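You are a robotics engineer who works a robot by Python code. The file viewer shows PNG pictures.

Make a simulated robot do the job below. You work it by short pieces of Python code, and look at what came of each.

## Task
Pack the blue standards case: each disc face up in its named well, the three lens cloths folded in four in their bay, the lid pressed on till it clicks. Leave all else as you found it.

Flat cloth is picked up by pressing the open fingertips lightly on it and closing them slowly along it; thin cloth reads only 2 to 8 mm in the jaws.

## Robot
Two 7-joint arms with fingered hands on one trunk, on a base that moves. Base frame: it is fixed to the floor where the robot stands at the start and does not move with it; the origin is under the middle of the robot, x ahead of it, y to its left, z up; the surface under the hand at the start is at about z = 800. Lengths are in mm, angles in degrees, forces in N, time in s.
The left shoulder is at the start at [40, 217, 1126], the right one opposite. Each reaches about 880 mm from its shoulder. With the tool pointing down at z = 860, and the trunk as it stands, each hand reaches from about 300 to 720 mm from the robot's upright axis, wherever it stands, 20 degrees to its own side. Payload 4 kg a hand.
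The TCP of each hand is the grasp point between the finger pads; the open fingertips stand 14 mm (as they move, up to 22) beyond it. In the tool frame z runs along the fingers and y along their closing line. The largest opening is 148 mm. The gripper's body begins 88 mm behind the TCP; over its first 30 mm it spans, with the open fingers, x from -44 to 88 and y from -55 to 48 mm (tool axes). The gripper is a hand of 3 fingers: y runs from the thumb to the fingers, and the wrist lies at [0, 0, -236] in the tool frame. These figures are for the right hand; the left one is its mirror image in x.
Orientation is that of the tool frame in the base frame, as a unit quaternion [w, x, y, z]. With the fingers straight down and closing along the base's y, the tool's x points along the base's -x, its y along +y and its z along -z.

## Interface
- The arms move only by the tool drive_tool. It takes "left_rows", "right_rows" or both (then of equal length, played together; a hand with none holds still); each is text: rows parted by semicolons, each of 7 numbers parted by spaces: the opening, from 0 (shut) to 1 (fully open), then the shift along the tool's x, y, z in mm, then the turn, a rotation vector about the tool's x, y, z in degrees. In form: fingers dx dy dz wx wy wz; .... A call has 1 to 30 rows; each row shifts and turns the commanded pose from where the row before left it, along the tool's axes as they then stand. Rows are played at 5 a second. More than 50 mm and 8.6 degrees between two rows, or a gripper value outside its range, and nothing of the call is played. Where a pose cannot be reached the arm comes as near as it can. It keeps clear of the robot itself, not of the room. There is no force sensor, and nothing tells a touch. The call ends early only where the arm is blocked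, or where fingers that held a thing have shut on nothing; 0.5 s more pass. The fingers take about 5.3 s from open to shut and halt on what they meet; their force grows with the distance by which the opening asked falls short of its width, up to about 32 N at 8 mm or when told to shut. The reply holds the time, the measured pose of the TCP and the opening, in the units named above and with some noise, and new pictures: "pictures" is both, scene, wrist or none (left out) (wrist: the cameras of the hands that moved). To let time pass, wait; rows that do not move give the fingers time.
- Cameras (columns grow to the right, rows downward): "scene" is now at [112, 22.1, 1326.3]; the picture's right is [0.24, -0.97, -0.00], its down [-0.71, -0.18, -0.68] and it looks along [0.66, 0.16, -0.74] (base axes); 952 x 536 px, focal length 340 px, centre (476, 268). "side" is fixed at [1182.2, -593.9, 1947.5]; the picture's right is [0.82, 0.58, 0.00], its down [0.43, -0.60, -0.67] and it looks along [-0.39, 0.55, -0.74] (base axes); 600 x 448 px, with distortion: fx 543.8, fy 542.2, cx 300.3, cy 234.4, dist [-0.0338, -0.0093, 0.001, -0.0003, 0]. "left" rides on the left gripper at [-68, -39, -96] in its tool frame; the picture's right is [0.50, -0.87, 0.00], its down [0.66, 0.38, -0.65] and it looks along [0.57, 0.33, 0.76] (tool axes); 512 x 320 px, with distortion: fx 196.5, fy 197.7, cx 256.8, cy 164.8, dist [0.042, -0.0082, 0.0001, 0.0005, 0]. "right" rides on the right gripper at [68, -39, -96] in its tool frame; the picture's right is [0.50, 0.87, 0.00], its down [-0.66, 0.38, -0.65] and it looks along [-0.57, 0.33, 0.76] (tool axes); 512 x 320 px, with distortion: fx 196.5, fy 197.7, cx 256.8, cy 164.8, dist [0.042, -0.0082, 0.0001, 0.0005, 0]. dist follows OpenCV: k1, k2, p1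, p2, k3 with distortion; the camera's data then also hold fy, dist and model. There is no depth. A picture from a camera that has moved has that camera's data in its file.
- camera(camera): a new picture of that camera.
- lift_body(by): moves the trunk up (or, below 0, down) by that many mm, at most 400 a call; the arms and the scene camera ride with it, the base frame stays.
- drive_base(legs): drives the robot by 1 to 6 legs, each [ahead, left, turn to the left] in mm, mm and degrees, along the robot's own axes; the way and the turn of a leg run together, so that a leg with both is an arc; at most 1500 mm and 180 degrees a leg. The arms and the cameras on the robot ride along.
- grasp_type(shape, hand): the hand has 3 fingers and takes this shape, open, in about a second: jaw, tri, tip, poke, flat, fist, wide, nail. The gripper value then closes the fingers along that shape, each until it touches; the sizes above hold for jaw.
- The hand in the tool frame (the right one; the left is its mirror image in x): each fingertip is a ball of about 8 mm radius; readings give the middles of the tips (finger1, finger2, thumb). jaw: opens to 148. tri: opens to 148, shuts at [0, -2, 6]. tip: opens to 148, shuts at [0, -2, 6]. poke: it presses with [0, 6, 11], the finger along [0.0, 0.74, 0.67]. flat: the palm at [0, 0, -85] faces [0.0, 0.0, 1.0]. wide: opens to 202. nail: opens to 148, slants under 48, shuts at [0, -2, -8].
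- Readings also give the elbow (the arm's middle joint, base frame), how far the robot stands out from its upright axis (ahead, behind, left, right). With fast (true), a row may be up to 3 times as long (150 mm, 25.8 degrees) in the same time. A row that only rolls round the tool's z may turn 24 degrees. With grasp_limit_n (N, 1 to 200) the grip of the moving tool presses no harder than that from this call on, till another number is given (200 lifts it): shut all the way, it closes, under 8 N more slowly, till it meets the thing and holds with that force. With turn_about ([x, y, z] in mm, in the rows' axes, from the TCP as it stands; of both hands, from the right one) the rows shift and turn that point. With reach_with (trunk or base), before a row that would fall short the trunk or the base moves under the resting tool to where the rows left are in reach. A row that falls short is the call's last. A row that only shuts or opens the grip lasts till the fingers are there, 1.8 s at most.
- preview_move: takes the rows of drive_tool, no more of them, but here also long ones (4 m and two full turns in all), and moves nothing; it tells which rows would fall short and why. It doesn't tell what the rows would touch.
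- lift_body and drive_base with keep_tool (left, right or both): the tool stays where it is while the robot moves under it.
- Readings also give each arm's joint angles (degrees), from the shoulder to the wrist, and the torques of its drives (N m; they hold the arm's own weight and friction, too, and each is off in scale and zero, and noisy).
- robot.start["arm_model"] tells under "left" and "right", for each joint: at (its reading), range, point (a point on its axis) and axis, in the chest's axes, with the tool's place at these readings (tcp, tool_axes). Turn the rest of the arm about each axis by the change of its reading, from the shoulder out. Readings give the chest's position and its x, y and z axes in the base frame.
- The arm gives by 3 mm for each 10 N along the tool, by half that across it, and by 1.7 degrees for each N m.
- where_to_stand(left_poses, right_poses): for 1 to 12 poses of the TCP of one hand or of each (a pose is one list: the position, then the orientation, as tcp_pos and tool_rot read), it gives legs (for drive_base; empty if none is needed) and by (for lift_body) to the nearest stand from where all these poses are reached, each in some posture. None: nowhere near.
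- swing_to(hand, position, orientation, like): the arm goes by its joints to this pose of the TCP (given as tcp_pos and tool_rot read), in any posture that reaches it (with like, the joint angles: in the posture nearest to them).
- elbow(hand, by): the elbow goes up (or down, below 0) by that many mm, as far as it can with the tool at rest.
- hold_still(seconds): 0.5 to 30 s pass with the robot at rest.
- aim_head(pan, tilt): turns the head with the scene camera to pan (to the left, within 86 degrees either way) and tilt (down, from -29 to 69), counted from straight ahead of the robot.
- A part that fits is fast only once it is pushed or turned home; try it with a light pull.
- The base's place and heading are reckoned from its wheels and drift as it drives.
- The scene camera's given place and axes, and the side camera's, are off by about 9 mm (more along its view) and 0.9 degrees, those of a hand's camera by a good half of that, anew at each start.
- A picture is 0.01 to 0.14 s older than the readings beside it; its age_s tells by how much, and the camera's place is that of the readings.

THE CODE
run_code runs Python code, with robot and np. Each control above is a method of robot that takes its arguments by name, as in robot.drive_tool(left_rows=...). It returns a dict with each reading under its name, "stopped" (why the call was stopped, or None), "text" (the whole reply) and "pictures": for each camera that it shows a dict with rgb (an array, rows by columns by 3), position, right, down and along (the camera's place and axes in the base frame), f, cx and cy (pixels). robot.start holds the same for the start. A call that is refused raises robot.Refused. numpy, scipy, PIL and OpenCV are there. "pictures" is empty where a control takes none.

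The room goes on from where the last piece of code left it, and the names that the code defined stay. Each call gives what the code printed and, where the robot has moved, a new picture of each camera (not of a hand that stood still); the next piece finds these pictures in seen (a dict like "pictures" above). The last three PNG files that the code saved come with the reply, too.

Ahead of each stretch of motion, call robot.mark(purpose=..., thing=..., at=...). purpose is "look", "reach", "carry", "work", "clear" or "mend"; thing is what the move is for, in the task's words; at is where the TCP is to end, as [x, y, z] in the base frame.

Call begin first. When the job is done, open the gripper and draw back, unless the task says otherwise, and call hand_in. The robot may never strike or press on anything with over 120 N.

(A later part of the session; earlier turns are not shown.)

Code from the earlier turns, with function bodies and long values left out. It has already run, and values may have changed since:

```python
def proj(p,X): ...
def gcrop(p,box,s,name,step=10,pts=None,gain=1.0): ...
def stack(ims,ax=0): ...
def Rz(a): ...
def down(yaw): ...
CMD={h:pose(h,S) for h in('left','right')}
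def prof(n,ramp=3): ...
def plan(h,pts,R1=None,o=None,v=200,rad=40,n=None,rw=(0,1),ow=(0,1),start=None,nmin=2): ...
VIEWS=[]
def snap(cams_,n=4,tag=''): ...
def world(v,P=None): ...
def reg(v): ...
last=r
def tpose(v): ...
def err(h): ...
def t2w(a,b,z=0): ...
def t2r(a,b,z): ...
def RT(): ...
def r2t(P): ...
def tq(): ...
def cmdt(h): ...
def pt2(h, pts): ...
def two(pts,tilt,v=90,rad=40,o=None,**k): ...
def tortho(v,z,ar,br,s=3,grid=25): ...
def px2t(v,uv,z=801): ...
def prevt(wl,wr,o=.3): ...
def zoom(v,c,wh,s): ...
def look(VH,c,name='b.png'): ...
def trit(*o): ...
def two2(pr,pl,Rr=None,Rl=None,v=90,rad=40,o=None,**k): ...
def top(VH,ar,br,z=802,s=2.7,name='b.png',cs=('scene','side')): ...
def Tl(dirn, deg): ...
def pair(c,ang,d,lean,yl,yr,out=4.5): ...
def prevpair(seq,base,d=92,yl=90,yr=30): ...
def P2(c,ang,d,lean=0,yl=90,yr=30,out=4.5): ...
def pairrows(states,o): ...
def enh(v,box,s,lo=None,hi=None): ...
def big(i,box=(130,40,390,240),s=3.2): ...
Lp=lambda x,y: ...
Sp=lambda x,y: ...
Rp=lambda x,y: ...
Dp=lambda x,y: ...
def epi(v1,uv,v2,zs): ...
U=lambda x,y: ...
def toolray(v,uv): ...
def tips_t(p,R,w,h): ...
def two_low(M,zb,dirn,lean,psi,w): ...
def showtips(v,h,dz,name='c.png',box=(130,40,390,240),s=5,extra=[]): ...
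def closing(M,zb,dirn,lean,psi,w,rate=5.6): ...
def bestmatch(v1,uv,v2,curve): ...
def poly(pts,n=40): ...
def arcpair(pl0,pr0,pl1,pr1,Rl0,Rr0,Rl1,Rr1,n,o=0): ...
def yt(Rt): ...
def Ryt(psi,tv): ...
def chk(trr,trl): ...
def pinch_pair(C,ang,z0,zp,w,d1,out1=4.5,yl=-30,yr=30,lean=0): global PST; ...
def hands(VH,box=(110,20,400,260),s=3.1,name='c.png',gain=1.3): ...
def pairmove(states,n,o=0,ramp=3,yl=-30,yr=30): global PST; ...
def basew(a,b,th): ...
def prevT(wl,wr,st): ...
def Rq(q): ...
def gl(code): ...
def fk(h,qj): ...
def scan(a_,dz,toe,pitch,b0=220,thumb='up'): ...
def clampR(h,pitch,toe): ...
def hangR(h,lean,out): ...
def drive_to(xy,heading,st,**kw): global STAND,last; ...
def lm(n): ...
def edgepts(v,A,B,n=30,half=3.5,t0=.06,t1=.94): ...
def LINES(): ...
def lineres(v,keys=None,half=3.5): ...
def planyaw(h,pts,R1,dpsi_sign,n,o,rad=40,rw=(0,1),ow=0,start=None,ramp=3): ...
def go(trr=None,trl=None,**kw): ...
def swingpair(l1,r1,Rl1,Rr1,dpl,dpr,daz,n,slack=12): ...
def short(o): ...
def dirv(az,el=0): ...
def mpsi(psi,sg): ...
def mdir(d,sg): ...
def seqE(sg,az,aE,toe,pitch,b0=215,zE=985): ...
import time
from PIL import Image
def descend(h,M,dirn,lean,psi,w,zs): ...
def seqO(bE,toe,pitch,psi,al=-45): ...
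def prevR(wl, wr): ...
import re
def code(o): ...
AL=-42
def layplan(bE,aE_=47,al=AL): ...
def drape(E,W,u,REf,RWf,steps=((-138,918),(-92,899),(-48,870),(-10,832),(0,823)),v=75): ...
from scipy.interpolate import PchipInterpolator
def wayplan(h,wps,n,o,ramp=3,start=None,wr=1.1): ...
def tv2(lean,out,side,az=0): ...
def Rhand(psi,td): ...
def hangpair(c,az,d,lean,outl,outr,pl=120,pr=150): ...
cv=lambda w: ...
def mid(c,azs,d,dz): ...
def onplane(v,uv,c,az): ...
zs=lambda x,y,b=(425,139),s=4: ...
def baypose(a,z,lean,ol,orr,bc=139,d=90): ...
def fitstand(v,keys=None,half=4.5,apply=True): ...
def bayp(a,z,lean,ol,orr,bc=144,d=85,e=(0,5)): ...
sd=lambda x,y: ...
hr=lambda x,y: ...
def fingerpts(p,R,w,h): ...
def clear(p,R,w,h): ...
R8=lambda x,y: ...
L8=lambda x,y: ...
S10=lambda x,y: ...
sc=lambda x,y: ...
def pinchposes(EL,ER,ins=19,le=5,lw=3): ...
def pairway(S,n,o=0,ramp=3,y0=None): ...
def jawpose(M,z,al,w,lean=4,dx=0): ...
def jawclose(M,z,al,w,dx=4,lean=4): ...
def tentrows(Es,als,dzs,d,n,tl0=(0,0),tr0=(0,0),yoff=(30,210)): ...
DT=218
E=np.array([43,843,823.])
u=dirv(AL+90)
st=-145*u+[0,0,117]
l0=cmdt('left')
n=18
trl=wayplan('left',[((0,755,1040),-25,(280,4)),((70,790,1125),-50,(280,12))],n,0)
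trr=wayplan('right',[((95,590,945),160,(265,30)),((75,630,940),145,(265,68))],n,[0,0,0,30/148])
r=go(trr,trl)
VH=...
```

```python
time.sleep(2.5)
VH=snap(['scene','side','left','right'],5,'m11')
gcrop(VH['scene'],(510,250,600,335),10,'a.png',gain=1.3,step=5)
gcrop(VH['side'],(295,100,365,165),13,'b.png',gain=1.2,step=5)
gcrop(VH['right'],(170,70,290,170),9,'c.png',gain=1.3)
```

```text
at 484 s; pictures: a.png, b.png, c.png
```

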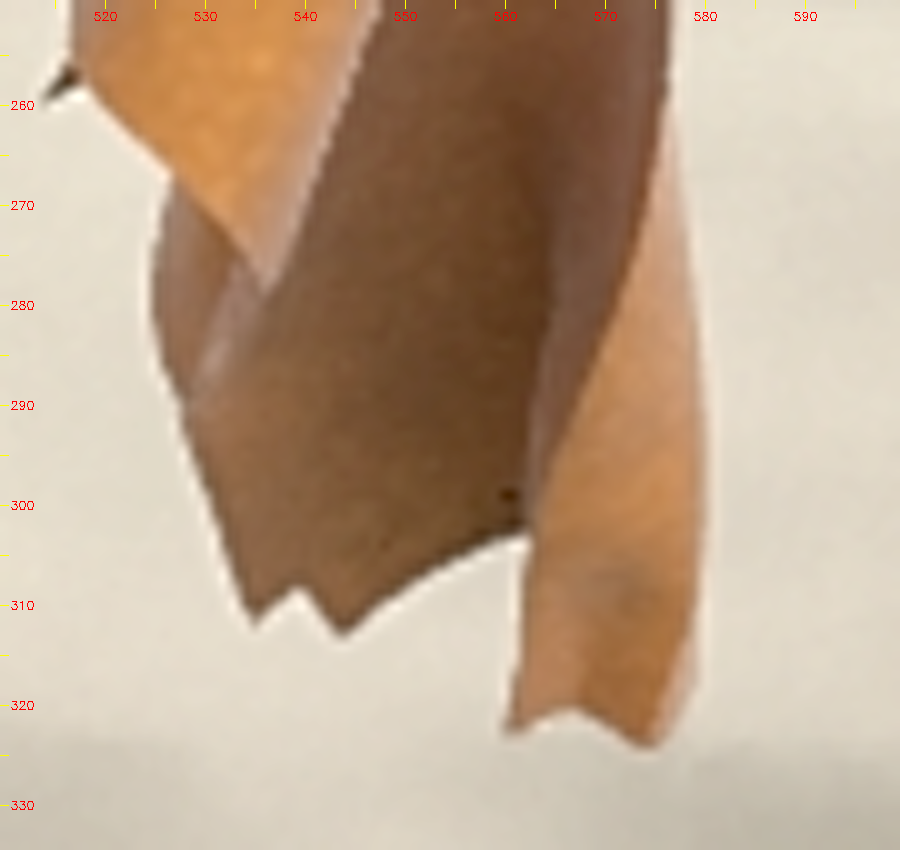

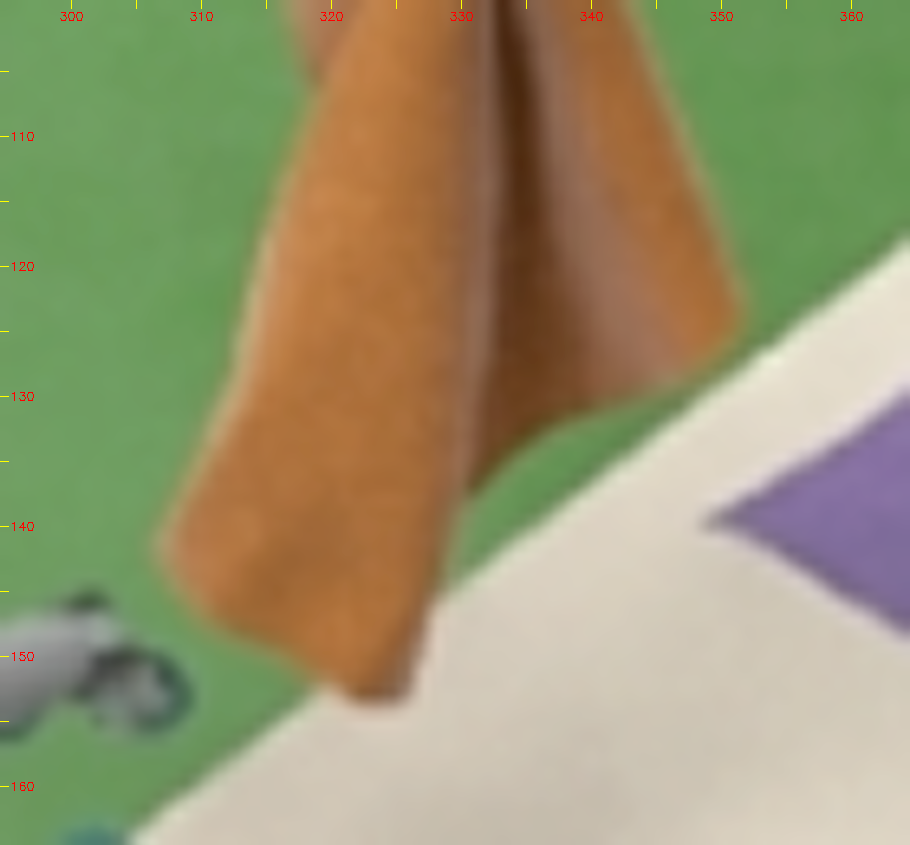

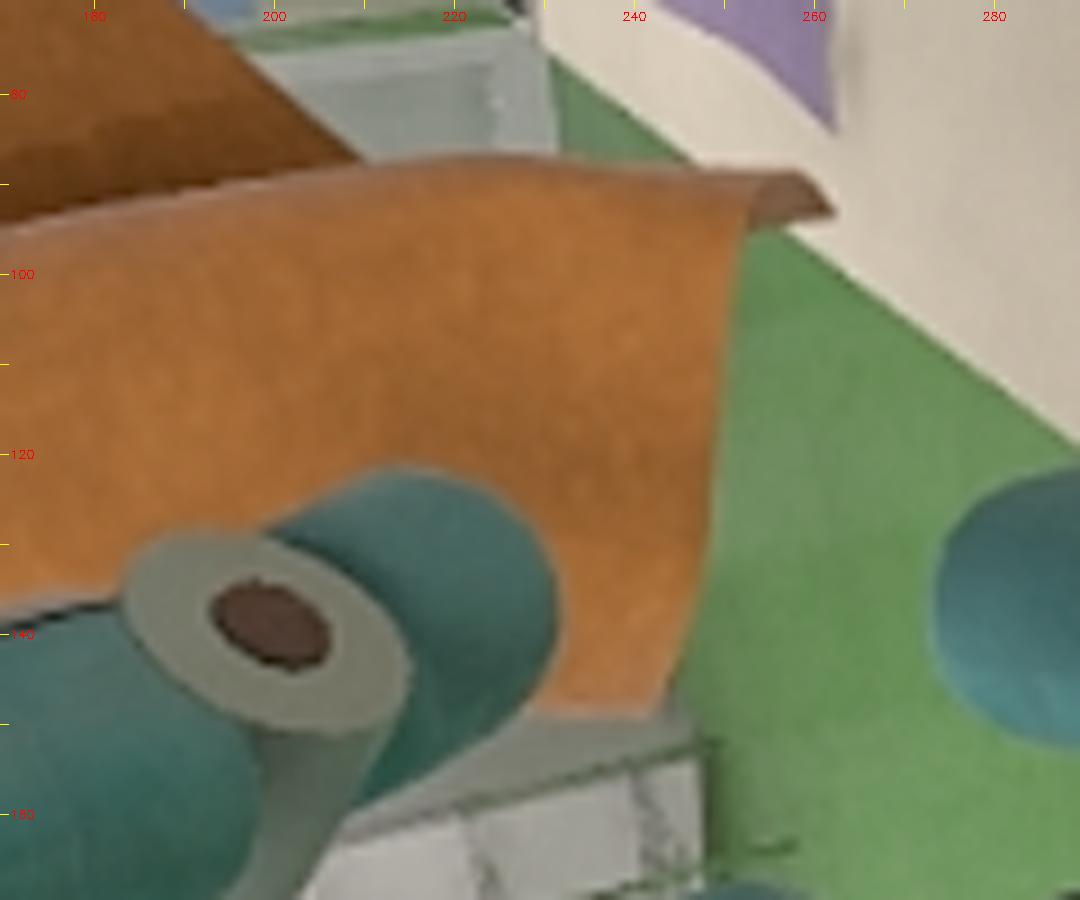

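```python
sc,sd_,rc=VH['scene'],VH['side'],VH['right']
print('W?',trit((sc,(574.5,324.5)),(sd_,(307,143.5)),(rc,(243.5,148.5))))
print('W alt',trit((sc,(560.5,323)),(sd_,(307,143.5))), trit((sc,(560.5,323)),(rc,(243.5,148.5))))
print('fold1',trit((sd_,(323,154)),(rc,(253,92))), trit((sd_,(325.5,153.5)),(rc,(260,91))))
print('A',trit((sc,(543.7,313)),(rc,(262,93))),trit((sc,(535,312)),(rc,(262,93))))
for uv in((249,120),(246,140)):
    print('hem',bestmatch(rc,uv,sd_,poly([(307,143.5),(311,148),(317,151),(323,154)])))
for uv in((307.5,139),(312,130),(315,118),(319,106)):
    print('near outline',uv,bestmatch(sd_,uv,sc,poly([(574.5,324.5),(579,318),(580,295),(577,265)])),bestmatch(sd_,uv,sc,poly([(560.5,323),(562.5,302),(570,282),(576,260)])))
print(cmdt('left'))
```

```text
W? (array([ 32.1, 715.8, 918.2]), np.float64(1.5))
W alt (array([ 28.9, 729.3, 910.4]), np.float64(4.5)) (array([ 26. , 734.1, 917.2]), np.float64(2.8))
fold1 (array([ 89.6, 719.1, 904.8]), np.float64(0.5)) (array([ 82.5, 741. , 888.7]), np.float64(0.7))
A (array([ 73.8, 759.4, 877.4]), np.float64(0.7)) (array([ 72. , 772. , 873.9]), np.float64(0.9))
hem (array([ 67.3, 709.7, 913.6]), np.float64(0.0))
hem (array([ 48.4, 706.2, 919.3]), np.float64(0.0))
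near outline (307.5, 139) (array([ 32.4, 714.6, 933.8]), np.float64(0.1)) (array([ 23.6, 733. , 920.9]), np.float64(2.8))
near outline (312, 130) (array([ 43.4, 721. , 968.7]), np.float64(0.1)) (array([ 28. , 740.5, 949.8]), np.float64(0.0))
near outline (315, 118) (array([  44.5,  731.8, 1005.6]), np.float64(0.1)) (array([ 38.5, 739.5, 998.6]), np.float64(0.0))
near outline (319, 106) (array([  39.8,  743.8, 1033.9]), np.float64(4.9)) (array([  42.7,  743.9, 1036.6]), np.float64(3.1))
[  70.  790. 1125.]
at 484 s; pictures: none, as the robot has not moved
```

```python
def Rlevel(toe,pitch,psi): return Rz(toe)@Tl(180,90-pitch)@down(psi)
E2=np.array([85,800,1280.]); RE3=RT().T@CMD['left'][1]
G=np.array([73,765,876.])+E2-cmdt('left')+[0,0,15]
for toe in(100,110):
  for pit in(-25,-38):
    Rg=Rlevel(toe,pit,60)
    wl=[(E2,RE3)]*3+[((60,900,1150),down(0))]
    wr=[(G-70*Rg[:,2],Rg),(G,Rg),(G+[20,-30,50],Rlevel(toe,10,60)),((130,730,1130),Rlevel(95,55,60))]
    print(toe,pit,code(prevt(wl,wr)))
print(G)
```

```text
100 -25 r1,2:j7:5/0
100 -38 r1:j7:3/1
110 -25 r1,2:j7:5/0
110 -38 r1:j7:3/1
[  88.  775. 1046.]
at 484 s; pictures: scene, side
```

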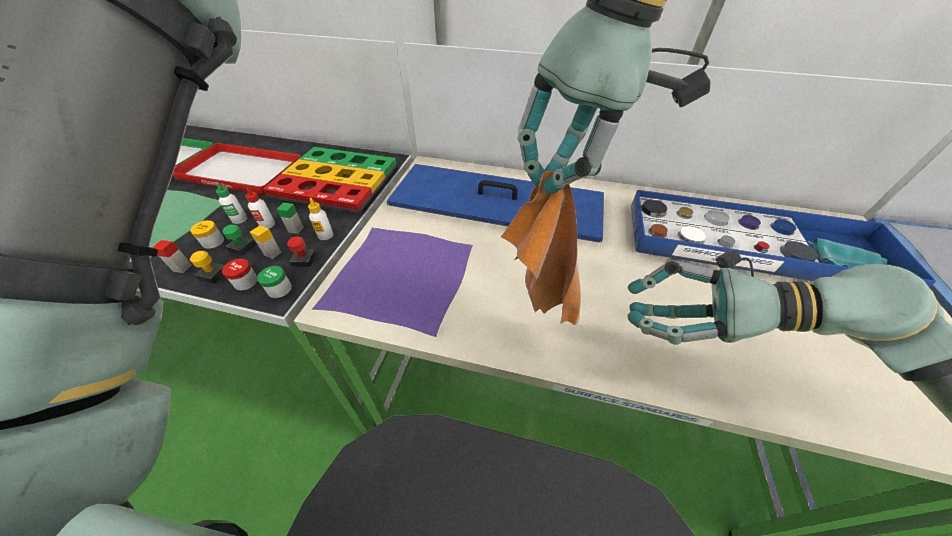

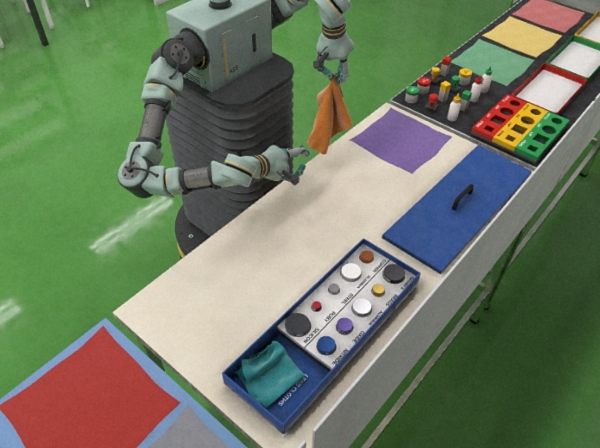

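```python
Rg=Rlevel(105,-35,60)
print(prevt([(E2,RE3)]*2,[(G-70*Rg[:,2],Rg),(G,Rg)]))
for E2_ in([85,800,1280.],[60,800,1260.],[100,840,1260]):
  for psi,td in((-50,(280,12)),(-45,(200,8)),(-40,(0,0))):
    print(E2_,psi,td,code(prevt([(E2_,Rhand(psi,td))],None)))
for psi in(60,0,120):
    Rg=Rlevel(105,-35,psi); print(psi,code(prevt(None,[(G-70*Rg[:,2],Rg),(G,Rg)])))
```

```text
['left hand would fall short: row 1, 2 (row 1: joint 7 at its end (1 is at the shoulder); short by 5.0 mm and 0.0 degrees; another posture of the arm reaches the last pose; with reach_with the robot looks for a place from which the ']
[85, 800, 1280.0] -50 (280, 12) r1:j7:3/1
[85, 800, 1280.0] -45 (200, 8) ok
[85, 800, 1280.0] -40 (0, 0) ok
[60, 800, 1260.0] -50 (280, 12) ok
[60, 800, 1260.0] -45 (200, 8) ok
[60, 800, 1260.0] -40 (0, 0) ok
[100, 840, 1260] -50 (280, 12) ok
[100, 840, 1260] -45 (200, 8) ok
[100, 840, 1260] -40 (0, 0) ok
60 ok
0 ok
120 ok
at 484 s; pictures: scene, side
```

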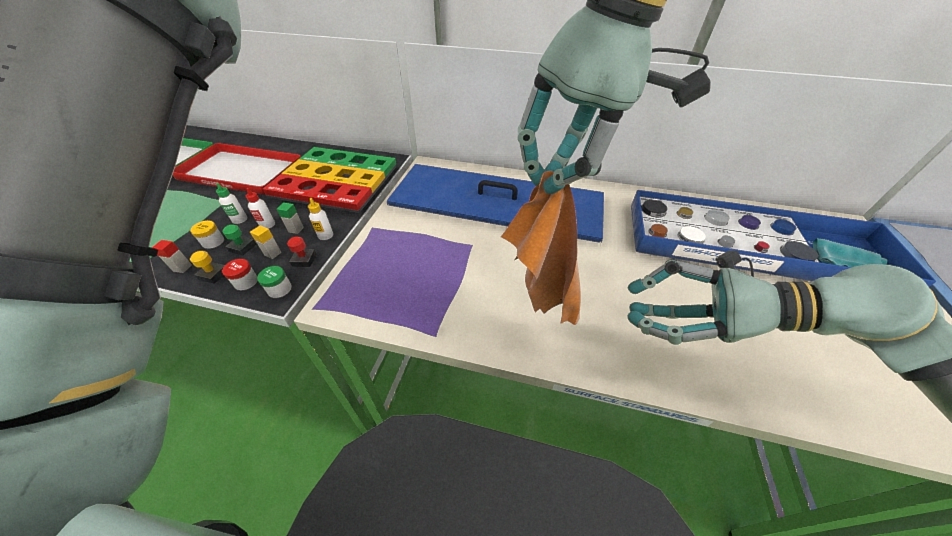

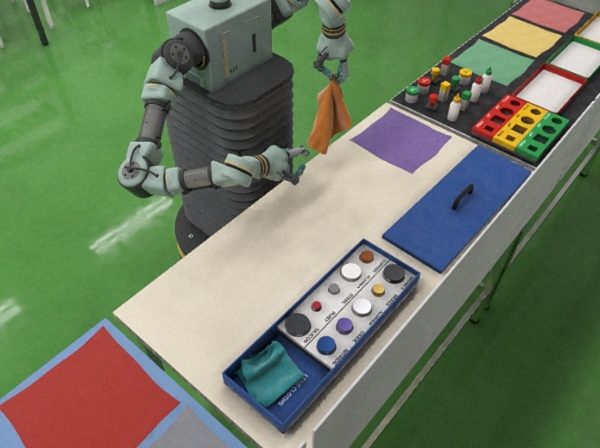

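```python
print(last.get('right_elbow'))
E2=np.array([65,810,1268.]); G=np.array([73,765,876.])+E2-cmdt('left')+[0,0,15]
Rg=Rlevel(105,-26,60); pre=G-65*Rg[:,2]+[0,0,-8]; print(G,pre,pre-236*Rg[:,2])
robot.mark(purpose='mend',thing='orange lens cloth',at=list(np.round(t2w(*G))))
n=17
trl=plan('left',[t2r(*E2)],None,o=0,n=n)
trr=plan('right',[t2r(78,660,975),t2r(*pre)],RT()@Rg,o=30/148,n=n,rad=60)
chk(trr,trl)
r=go(trr,trl)
if r:
    print(r['right_elbow'])
    time.sleep(2.5)
    VH=snap(['scene','side','left','right'],4,'m12')
    look(VH,G+[0,-10,30])
    gcrop(VH['right'],(130,20,390,240),4.5,'c.png',gain=1.3)
```

```text
[215.0, 43.0, 968.0]
[  68.  785. 1034.] [ 83.1 728.6 997.5] [138.  523.7 894.1]
right max step 8.1 max turn 3.6 17
left max step 10.0 max turn 0.0 17
dist [245. 245. 245. 246. 247. 249. 250. 252. 255. 258. 261. 265. 270. 274. 279. 282. 283.]
right t 488.8 tcp [518.9 474.8 996.9] err [ 0.5  1.5 -0.6] [-0.2 -0.  -0.3] w 30.0 tips [[20.0, 11.8, 5.7], [-20.0, 10.6, 6.3], [-0.3, -22.8, 5.9]] q [36, 24, -32, 81, -56, 90, -80]
left t 488.8 tcp [ 506.9  556.  1268. ] err [-0.9 -0.1  0. ] [ 0.1 -0.3 -0.1] w 0.6 tips [[-6.6, 5.7, 6.3], [5.4, 5.1, 6.2], [0.3, -9.3, 5.4]] q [146, -3, -124, 53, -93, 147, -155]
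["left joints allow a turn about the tool's z of: [10.0, -330.0]", "right joints allow a turn about the tool's z of: [330.0, -100.0]"]
[284.0, 189.0, 864.0]
scene box (428, 122) s 4
side box (256, 17) s 5
at 489 s; pictures: scene, right, left, side, b.png, c.png
```

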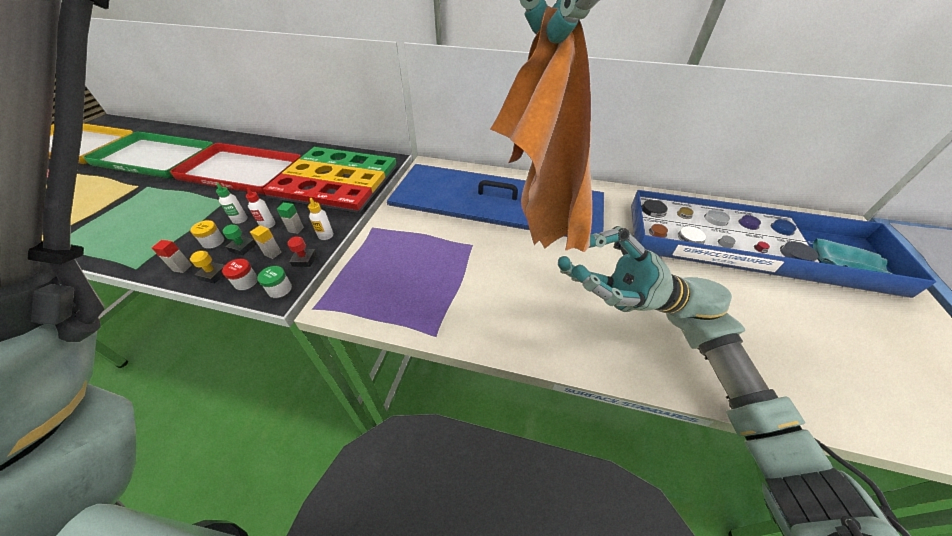

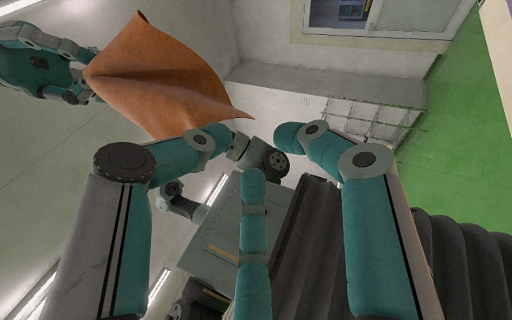

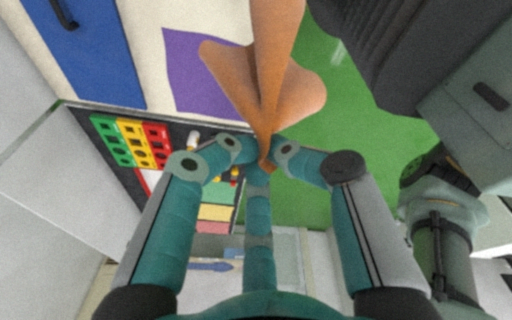

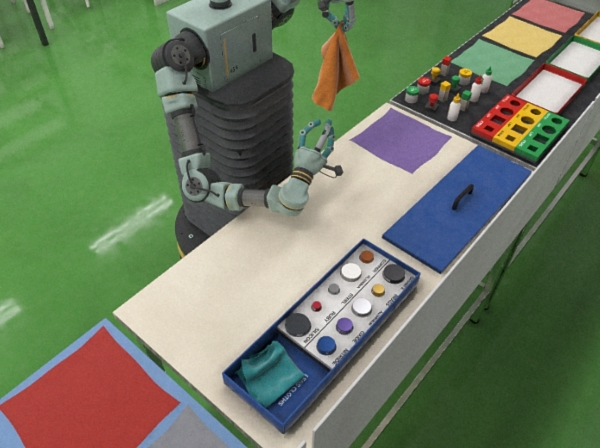

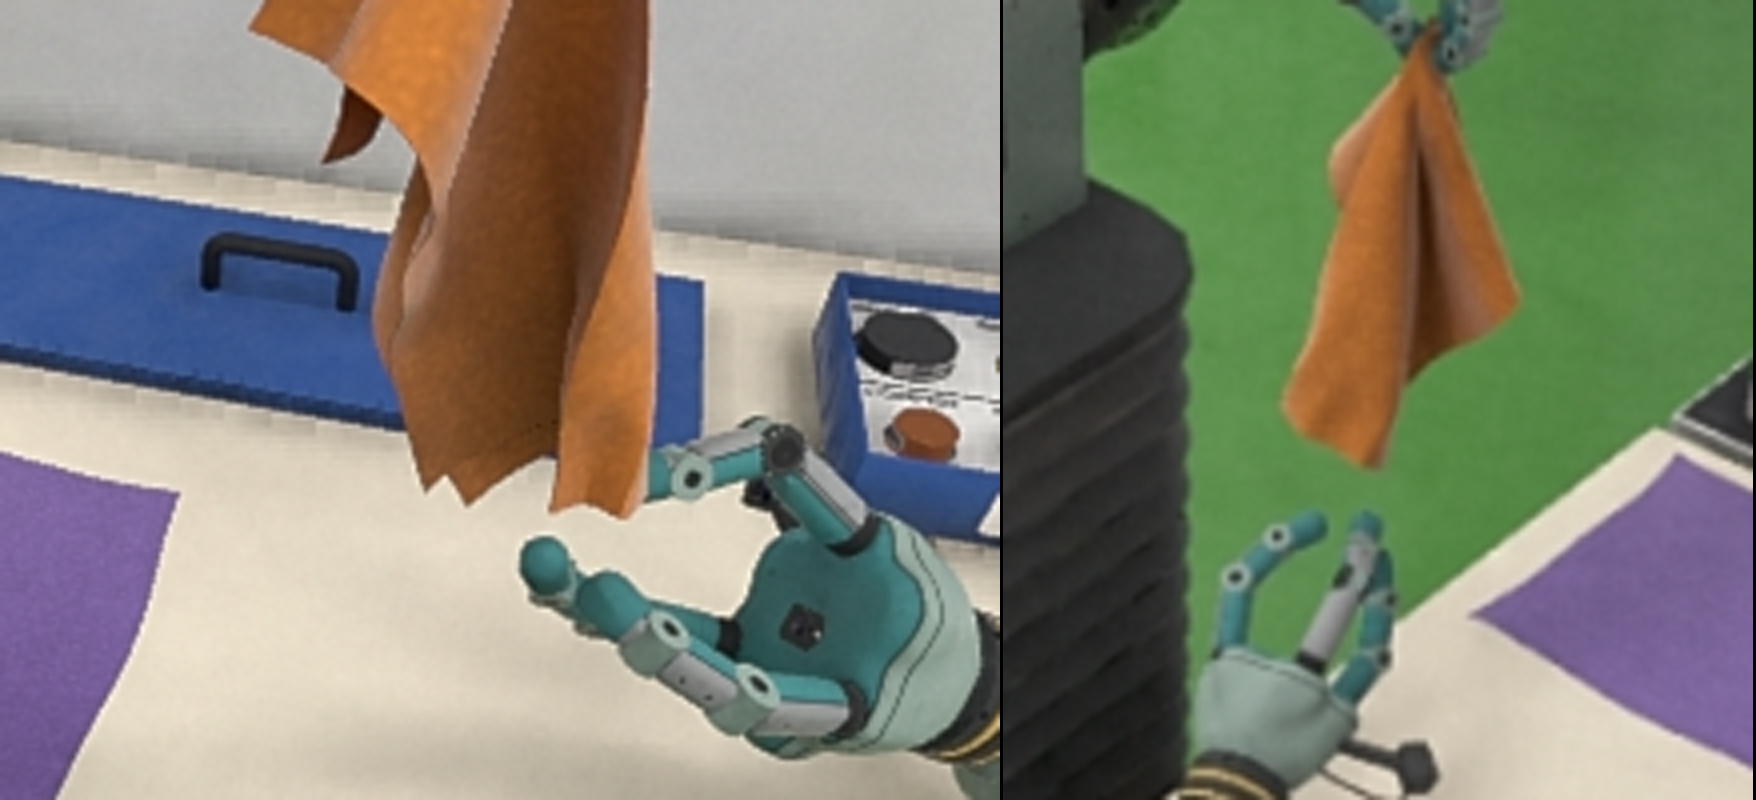

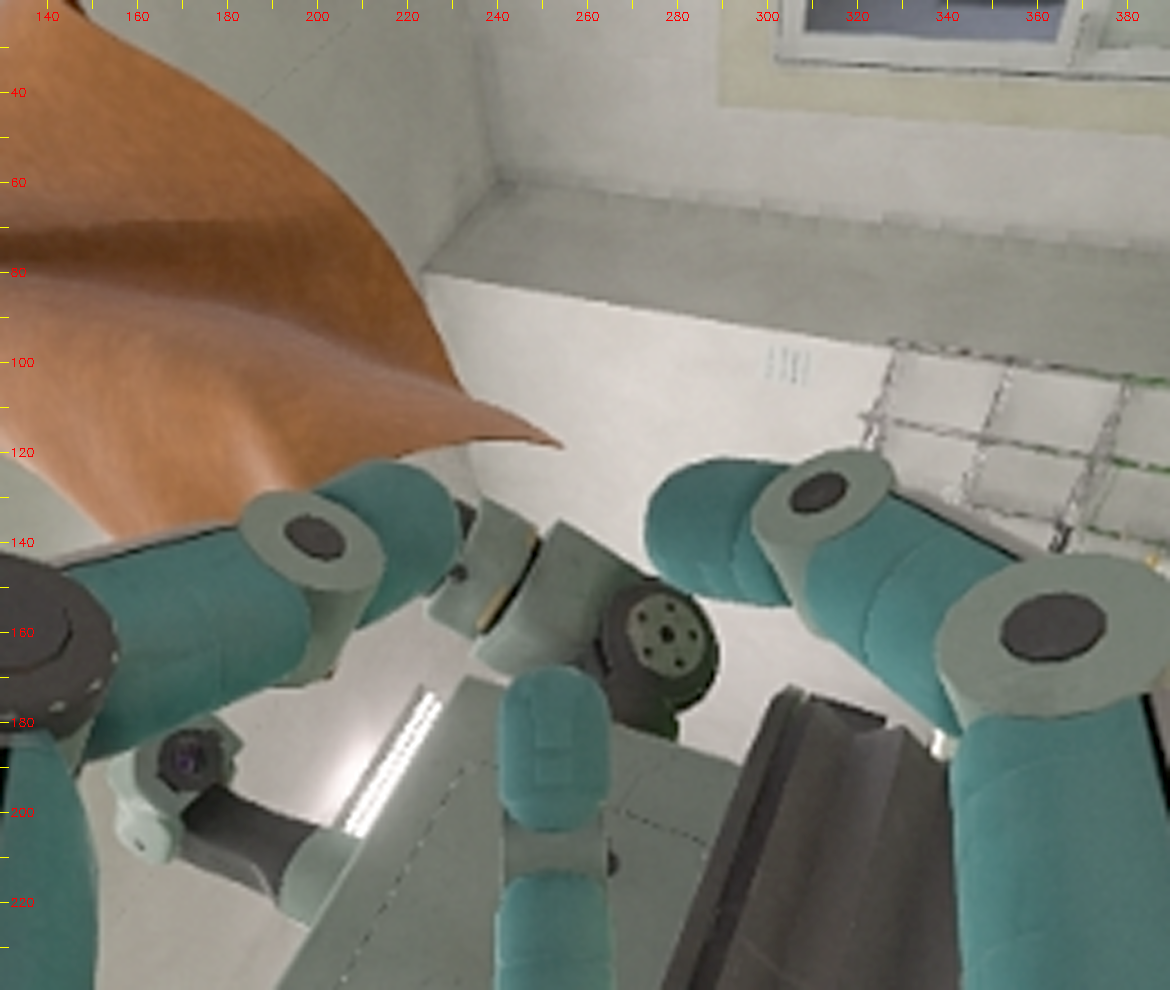

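```python
VB=VH; VA={v['cam']:v for v in VIEWS if v.get('tag')=='m11'}
gcrop(VB['scene'],(515,190,605,270),11,'a.png',gain=1.3,step=5)
Image.fromarray(enh(VB['right'],(190,70,280,140),12)).save('b.png')
def ray(v,uv):
    A=np.r_[px2t(v,uv,800)[0],800]; B=np.r_[px2t(v,uv,1100)[0],1100]; d=(B-A)/np.linalg.norm(B-A); return A,d
def meet(rays):
    M=sum(np.eye(3)-np.outer(d,d) for A,d in rays); b=sum((np.eye(3)-np.outer(d,d))@A for A,d in rays); X=np.linalg.solve(M,b)
    return X.round(1),[round(float(np.linalg.norm(np.cross(X-A,d))),1) for A,d in rays]
sh=r2t(tpose(VB['left'])[0])-r2t(tpose(VA['left'])[0]); print(sh)
zb=lambda x,y:zs(x,y,(428,122),4)
for nm,ua,ub in(('left tip',(535,312.3),zb(427,492)),('right tip',(543.7,313.2),zb(468,506)),('notch',(539,308),zb(445,473)),('W',(560.5,323.2),zb(550,512))):
    A,d=ray(VA['scene'],ua); print(nm,meet([(A+sh,d),ray(VB['scene'],ub)]), trit((VB['scene'],ub),(VB['right'],(254.3,118.6))))
```

```text
[ -6.3  19.2 143. ]
Traceback (most recent call last):
  File "code54", line 14, in px2t
    def px2t(v,uv,z=801): return w2t(onz(world(reg(v)),uv,z))
                                         ~~~~~^^^^^^^^
  File "code14", line 15, in world
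    q=corr(v,P['cam_'+v['cam']]+(P['v_'+v['id']] if 'v_'+v.get('id','') in P else 0))
  File "code6", line 4, in corr
    R=camR(p); q=dict(p)
  File "code3", line 7, in camR
    u,s,vt=np.linalg.svd(M); return u@vt
           ~~~~~~~~~~~~~^^^
RecursionError: maximum recursion depth exceeded
at 489 s; pictures: a.png, b.png
```

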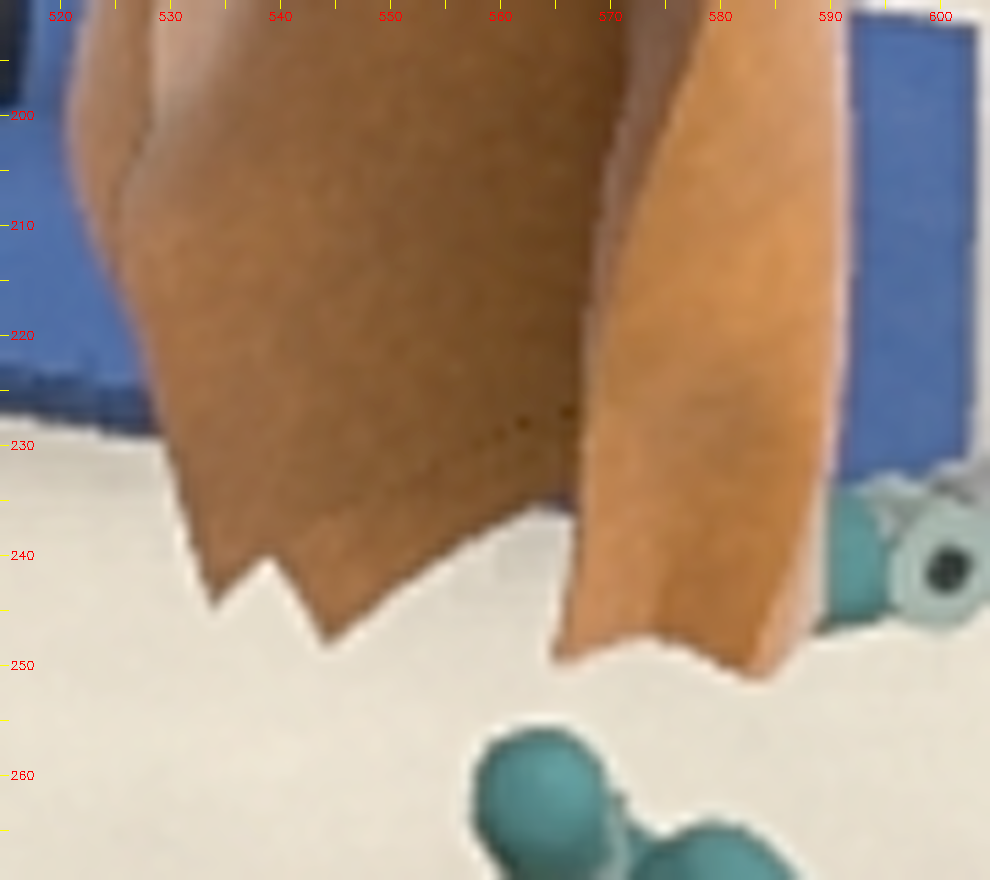

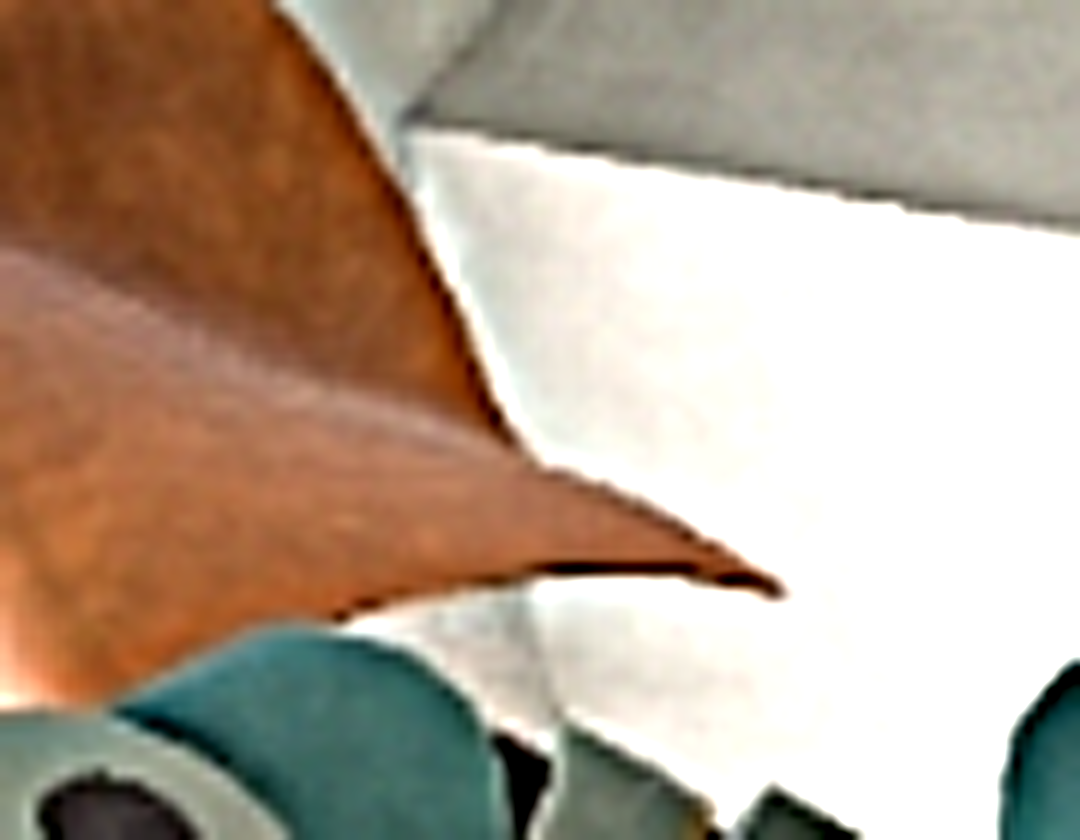

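```python
import linecache,ast
rayT=ray
defs={}
for k in sorted([k for k in linecache.cache if re.fullmatch(r'code\d+',k)],key=lambda s:int(s[4:])):
    src=''.join(linecache.getlines(k))
    try: tree=ast.parse(src)
    except Exception: continue
    for nd in tree.body:
        if isinstance(nd,ast.FunctionDef): defs.setdefault(nd.name,[]).append((k,ast.get_source_segment(src,nd)))
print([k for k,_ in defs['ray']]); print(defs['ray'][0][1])
import types
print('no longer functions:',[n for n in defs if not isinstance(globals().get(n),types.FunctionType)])
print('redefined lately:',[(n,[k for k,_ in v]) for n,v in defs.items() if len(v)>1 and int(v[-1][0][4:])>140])
exec(defs['ray'][-2][1],globals())
def rayT(v,uv):
    A=np.r_[px2t(v,uv,800)[0],800]; B=np.r_[px2t(v,uv,1100)[0],1100]; d=(B-A)/np.linalg.norm(B-A); return A,d
for nm,ua,ub in(('left tip',(535,312.3),(534,244.8)),('right tip',(543.7,313.2),(544.4,248.3)),('notch',(539,308),(539,240)),('W',(560.5,323.2),(565.3,249.8))):
    A,d=rayT(VA['scene'],ua); print(nm,meet([(A+sh,d),rayT(VB['scene'],ub)]), trit((VB['scene'],ub),(VB['right'],(254.8,119))))
```

```text
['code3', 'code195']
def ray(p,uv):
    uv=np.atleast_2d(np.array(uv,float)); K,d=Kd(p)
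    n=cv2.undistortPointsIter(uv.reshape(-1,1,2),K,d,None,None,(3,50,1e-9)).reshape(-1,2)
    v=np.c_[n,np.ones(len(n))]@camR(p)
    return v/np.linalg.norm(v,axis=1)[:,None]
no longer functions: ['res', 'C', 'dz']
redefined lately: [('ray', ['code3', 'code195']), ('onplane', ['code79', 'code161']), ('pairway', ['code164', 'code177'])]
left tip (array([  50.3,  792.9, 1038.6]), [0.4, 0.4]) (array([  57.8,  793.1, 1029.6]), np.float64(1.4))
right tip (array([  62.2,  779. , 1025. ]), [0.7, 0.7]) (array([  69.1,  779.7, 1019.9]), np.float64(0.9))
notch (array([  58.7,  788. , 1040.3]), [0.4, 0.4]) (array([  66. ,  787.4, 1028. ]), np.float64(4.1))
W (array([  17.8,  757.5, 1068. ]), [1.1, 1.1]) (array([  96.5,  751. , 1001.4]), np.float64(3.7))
at 489 s; pictures: none, as the robot has not moved
```

```python
A_,d_=rayT(VB['scene'],(541.3,230.5))
cands=[A_+d_*((a-A_[0])/d_[0]) for a in(55,60,65,70,75,80)]
print(np.round(cands,1))
gcrop(VB['right'],(150,50,280,160),9,'c.png',pts=proj(world(reg(VB['right'])),np.array([t2w(*c) for c in cands])),gain=1.3)
print(proj(world(reg(VB['right'])),np.array([t2w(*c) for c in cands])).round(1))
# far layer's lower edge and long edge
for uv in((549,245),(555,240.5),(563,236)): print('hem',bestmatch(VB['scene'],uv,VB['right'],poly([(254.8,119),(245,117.5),(233,118),(218,122)])))
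for uv in((539,240),(529,225),(524,210)): print('long',bestmatch(VB['scene'],uv,VB['right'],poly([(254.8,119),(245,113),(235,109),(228,100),(222,82),(205,60),(180,43)])))
print(err('right'))
```

```text
[[  55.   787.8 1058.8]
 [  60.   787.8 1054.8]
 [  65.   787.7 1050.7]
 [  70.   787.7 1046.6]
 [  75.   787.7 1042.5]
 [  80.   787.7 1038.4]]
[[224.9 117.3]
 [227.2 114. ]
 [229.7 110.6]
 [232.3 107. ]
 [235.1 103.2]
 [238.1  99.1]]
hem (array([  75.1,  774.3, 1020.3]), np.float64(0.0))
hem (array([  80.2,  767.8, 1025.3]), np.float64(0.0))
hem (array([  84. ,  758.9, 1031.9]), np.float64(0.0))
long (array([  65.5,  788.4, 1034.4]), np.float64(0.0))
long (array([  59.9,  803.5, 1060.3]), np.float64(0.0))
long (array([  73.8,  812.9, 1070.9]), np.float64(0.0))
[2.  2.3 0.1]
at 489 s; pictures: c.png
```

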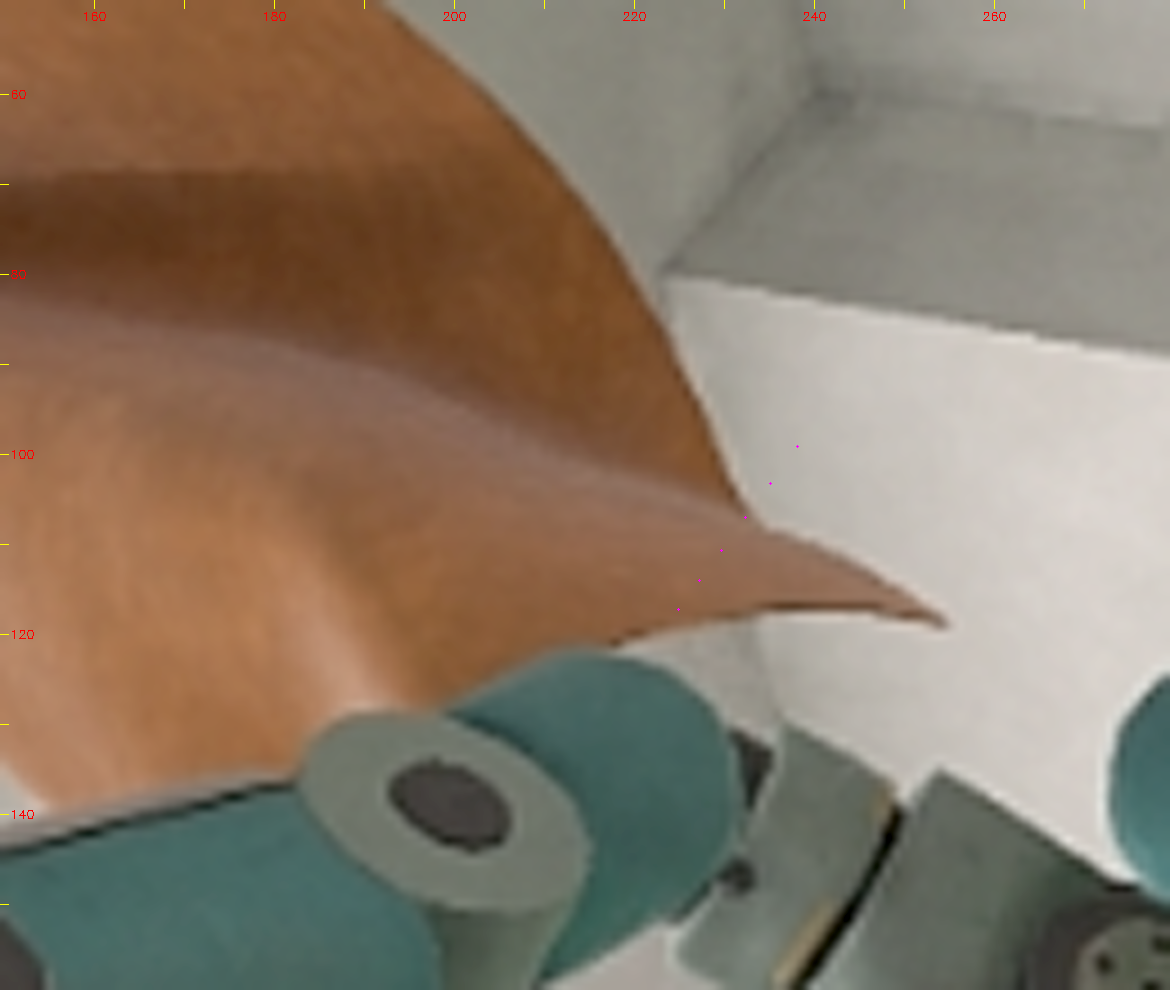

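```python
Rg=Rlevel(117,-35,60); Cc=np.array([66,787,1047.]); Pg=Cc-6*Rg[:,2]+1.5*dirv(27)-[2,2.3,0]
robot.mark(purpose='mend',thing='orange lens cloth',at=list(np.round(t2w(*Pg))))
trr=plan('right',[t2r(*(Pg-30*Rg[:,2])),t2r(*Pg)],RT()@Rg,o=40/148,n=9,rad=20,rw=(0,.6))
chk(trr,None)
r=go(trr,None)
if r:
    print(r['right_elbow'])
    VH=snap(['scene','right'],3,'m13')
    gcrop(VH['scene'],(505,180,615,280),9,'a.png',gain=1.3,step=5)
    gcrop(VH['right'],(150,50,350,210),5.5,'c.png',gain=1.3)
```

```text
right max step 11.2 max turn 3.9 9
right t 491.1 tcp [ 508.2  528.9 1043.2] err [ 0.5  1.9 -0.4] [ 0.1 -0.   0. ] w 38.9 tips [[23.5, 14.5, 5.6], [-23.9, 13.6, 5.5], [-0.4, -28.2, 5.8]] q [41, 14, -35, 77, -52, 95, -78]
["right joints allow a turn about the tool's z of: [330.0, -100.0]"]
[319.0, 248.0, 866.0]
at 491 s; pictures: scene, right, side, a.png, c.png
```

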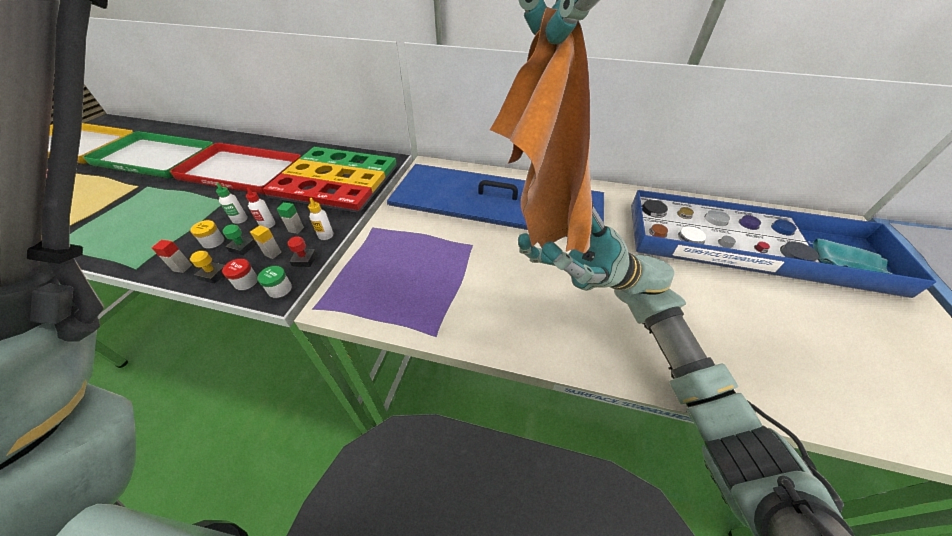

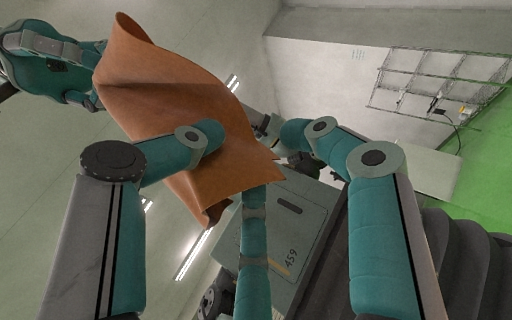

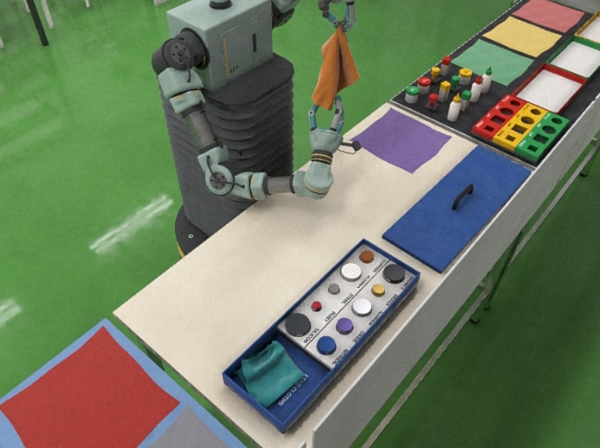

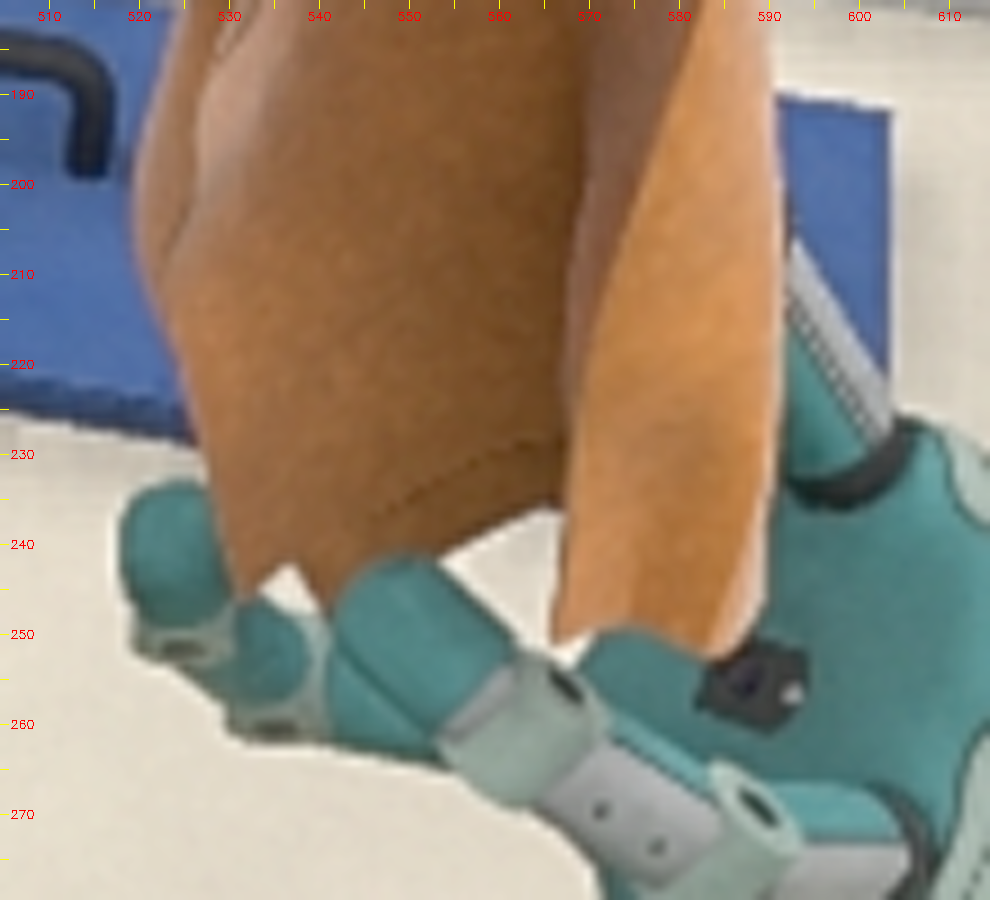

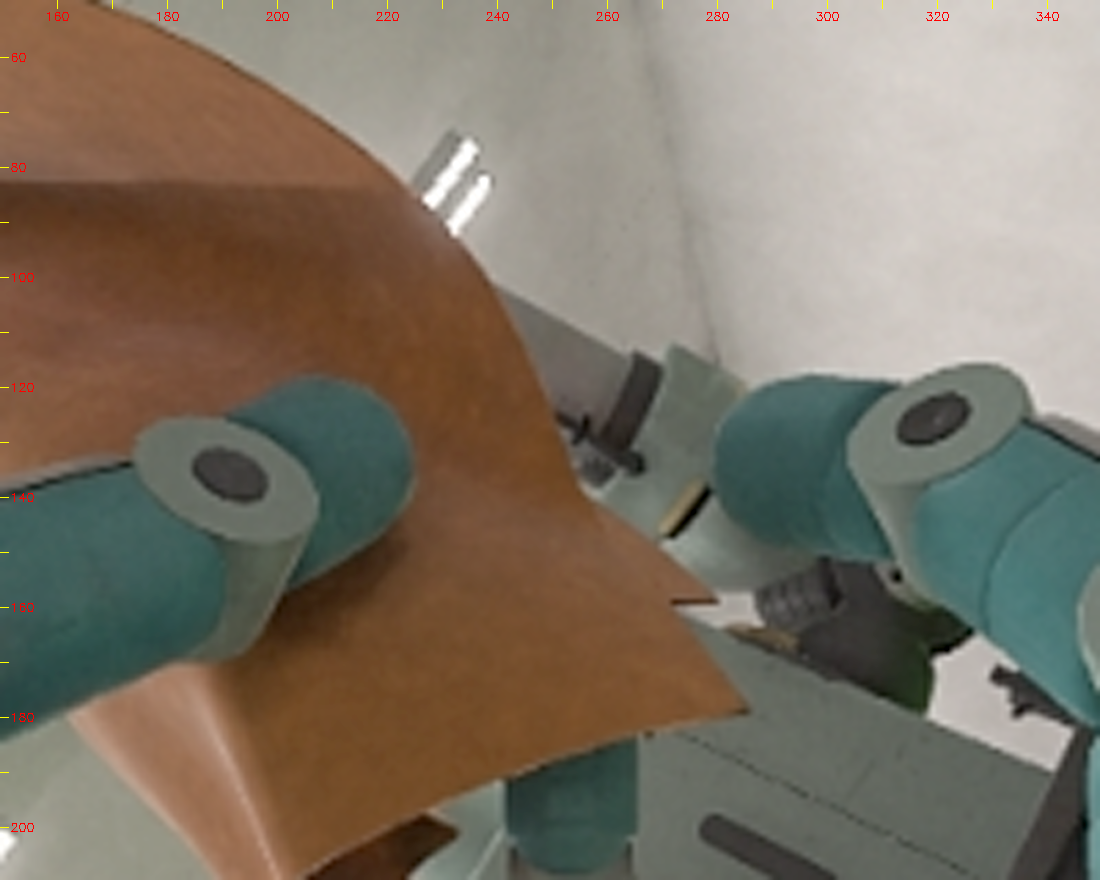

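```python
sc,rc=VH['scene'],VH['right']; pp,RR=tpose(rc); pt=r2t(pp); Rt=RT().T@RR
loc=lambda X:np.round(Rt.T@(X-pt),1)
def show(nm,X): print(nm,X[0].round(1),X[1],'tool',loc(X[0]))
show('B tip',trit((sc,(531.5,246.5)),(rc,(280,159))))
show('A tip',trit((sc,(541.7,249.5)),(rc,(285.7,178.7))))
show('notch',trit((sc,(536.7,242)),(rc,(271.5,159.3))))
for uv in((256,140),(249,122)): show('A long',bestmatch(rc,uv,sc,poly([(536.7,242),(528,226),(523,212),(519.5,200)])))
for uv in((262,184),(240,191)): show('A hem',bestmatch(rc,uv,sc,poly([(541.7,249.5),(554,241),(564,236.3),(575,236)])))
for uv in((547,236),(556,231),(564,228.3)):
    A_,d_=rayT(sc,uv); print('B hem',[loc(A_+d_*((a-A_[0])/d_[0])) for a in(58,66,74)])
print('up in tool',loc(pt+[0,0,1])*1,'normal',Rt.T@dirv(27))
```

```text
B tip [  52.4  797.2 1034.1] 1.4 tool [ 1.8 21.2 10.3]
A tip [  63.8  783.4 1020.9] 0.5 tool [  5.5  19.9 -11.6]
notch [  60.2  791.8 1036. ] 1.4 tool [ 2.5 13.4  4.6]
A long [  58.   802.2 1055.7] 0.1 tool [-0.2  3.2 24.3]
A long [  66.1  809.4 1063.6] 0.1 tool [ 6.4 -6.3 31.1]
A hem [  64.5  774.4 1032. ] 0.0 tool [ -4.4   9.6 -12. ]
A hem [  68.1  764.2 1040.3] 0.1 tool [-12.1  -0.9 -16. ]
B hem [array([-11.9,   2.9,   4.7]), array([-4.2,  2.2, -2.3]), array([ 3.5,  1.5, -9.3])]
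B hem [array([-22. ,  -6.1,   3.7]), array([-14.5,  -7. ,  -3.3]), array([ -7. ,  -7.9, -10.4])]
B hem [array([-29.8, -12.1,   1. ]), array([-22.6, -13.2,  -6.1]), array([-15.3, -14.2, -13.2])]
up in tool [-0.4 -0.7  0.6] normal [ 0.9 -0.5  0. ]
at 491 s; pictures: none, as the robot has not moved
```

```python
Pg2=cmdt('right')+Rg@(8*np.array([0,0,1.])+6*np.array([-.5,-.866,0])-3*np.array([.866,-.5,0]))
robot.mark(purpose='mend',thing='orange lens cloth',at=list(np.round(t2w(*Pg2))))
trr=plan('right',[t2r(*Pg2)],None,o=40/148,n=3)
trr+=[(0,)+trr[-1][1:]]*2
r=go(trr,None,grasp_limit_n=14)
VH=snap(['scene','right'],3,'m14')
gcrop(VH['scene'],(505,180,615,280),9,'a.png',gain=1.3,step=5)
gcrop(VH['right'],(150,50,350,210),5.5,'c.png',gain=1.3)
```

```text
right t 494.8 tcp [ 503.4  530.6 1052.6] err [-0.4  1.8 -0.5] [ 0.   0.1 -0. ] w 0.0 tips [[6.2, 1.9, 7.5], [-7.8, 4.7, 8.3], [0.5, -6.6, 7.1]] q [40, 14, -35, 80, -51, 92, -76]
["right joints allow a turn about the tool's z of: [330.0, -100.0]"]
at 495 s; pictures: scene, right, side, a.png, c.png
```

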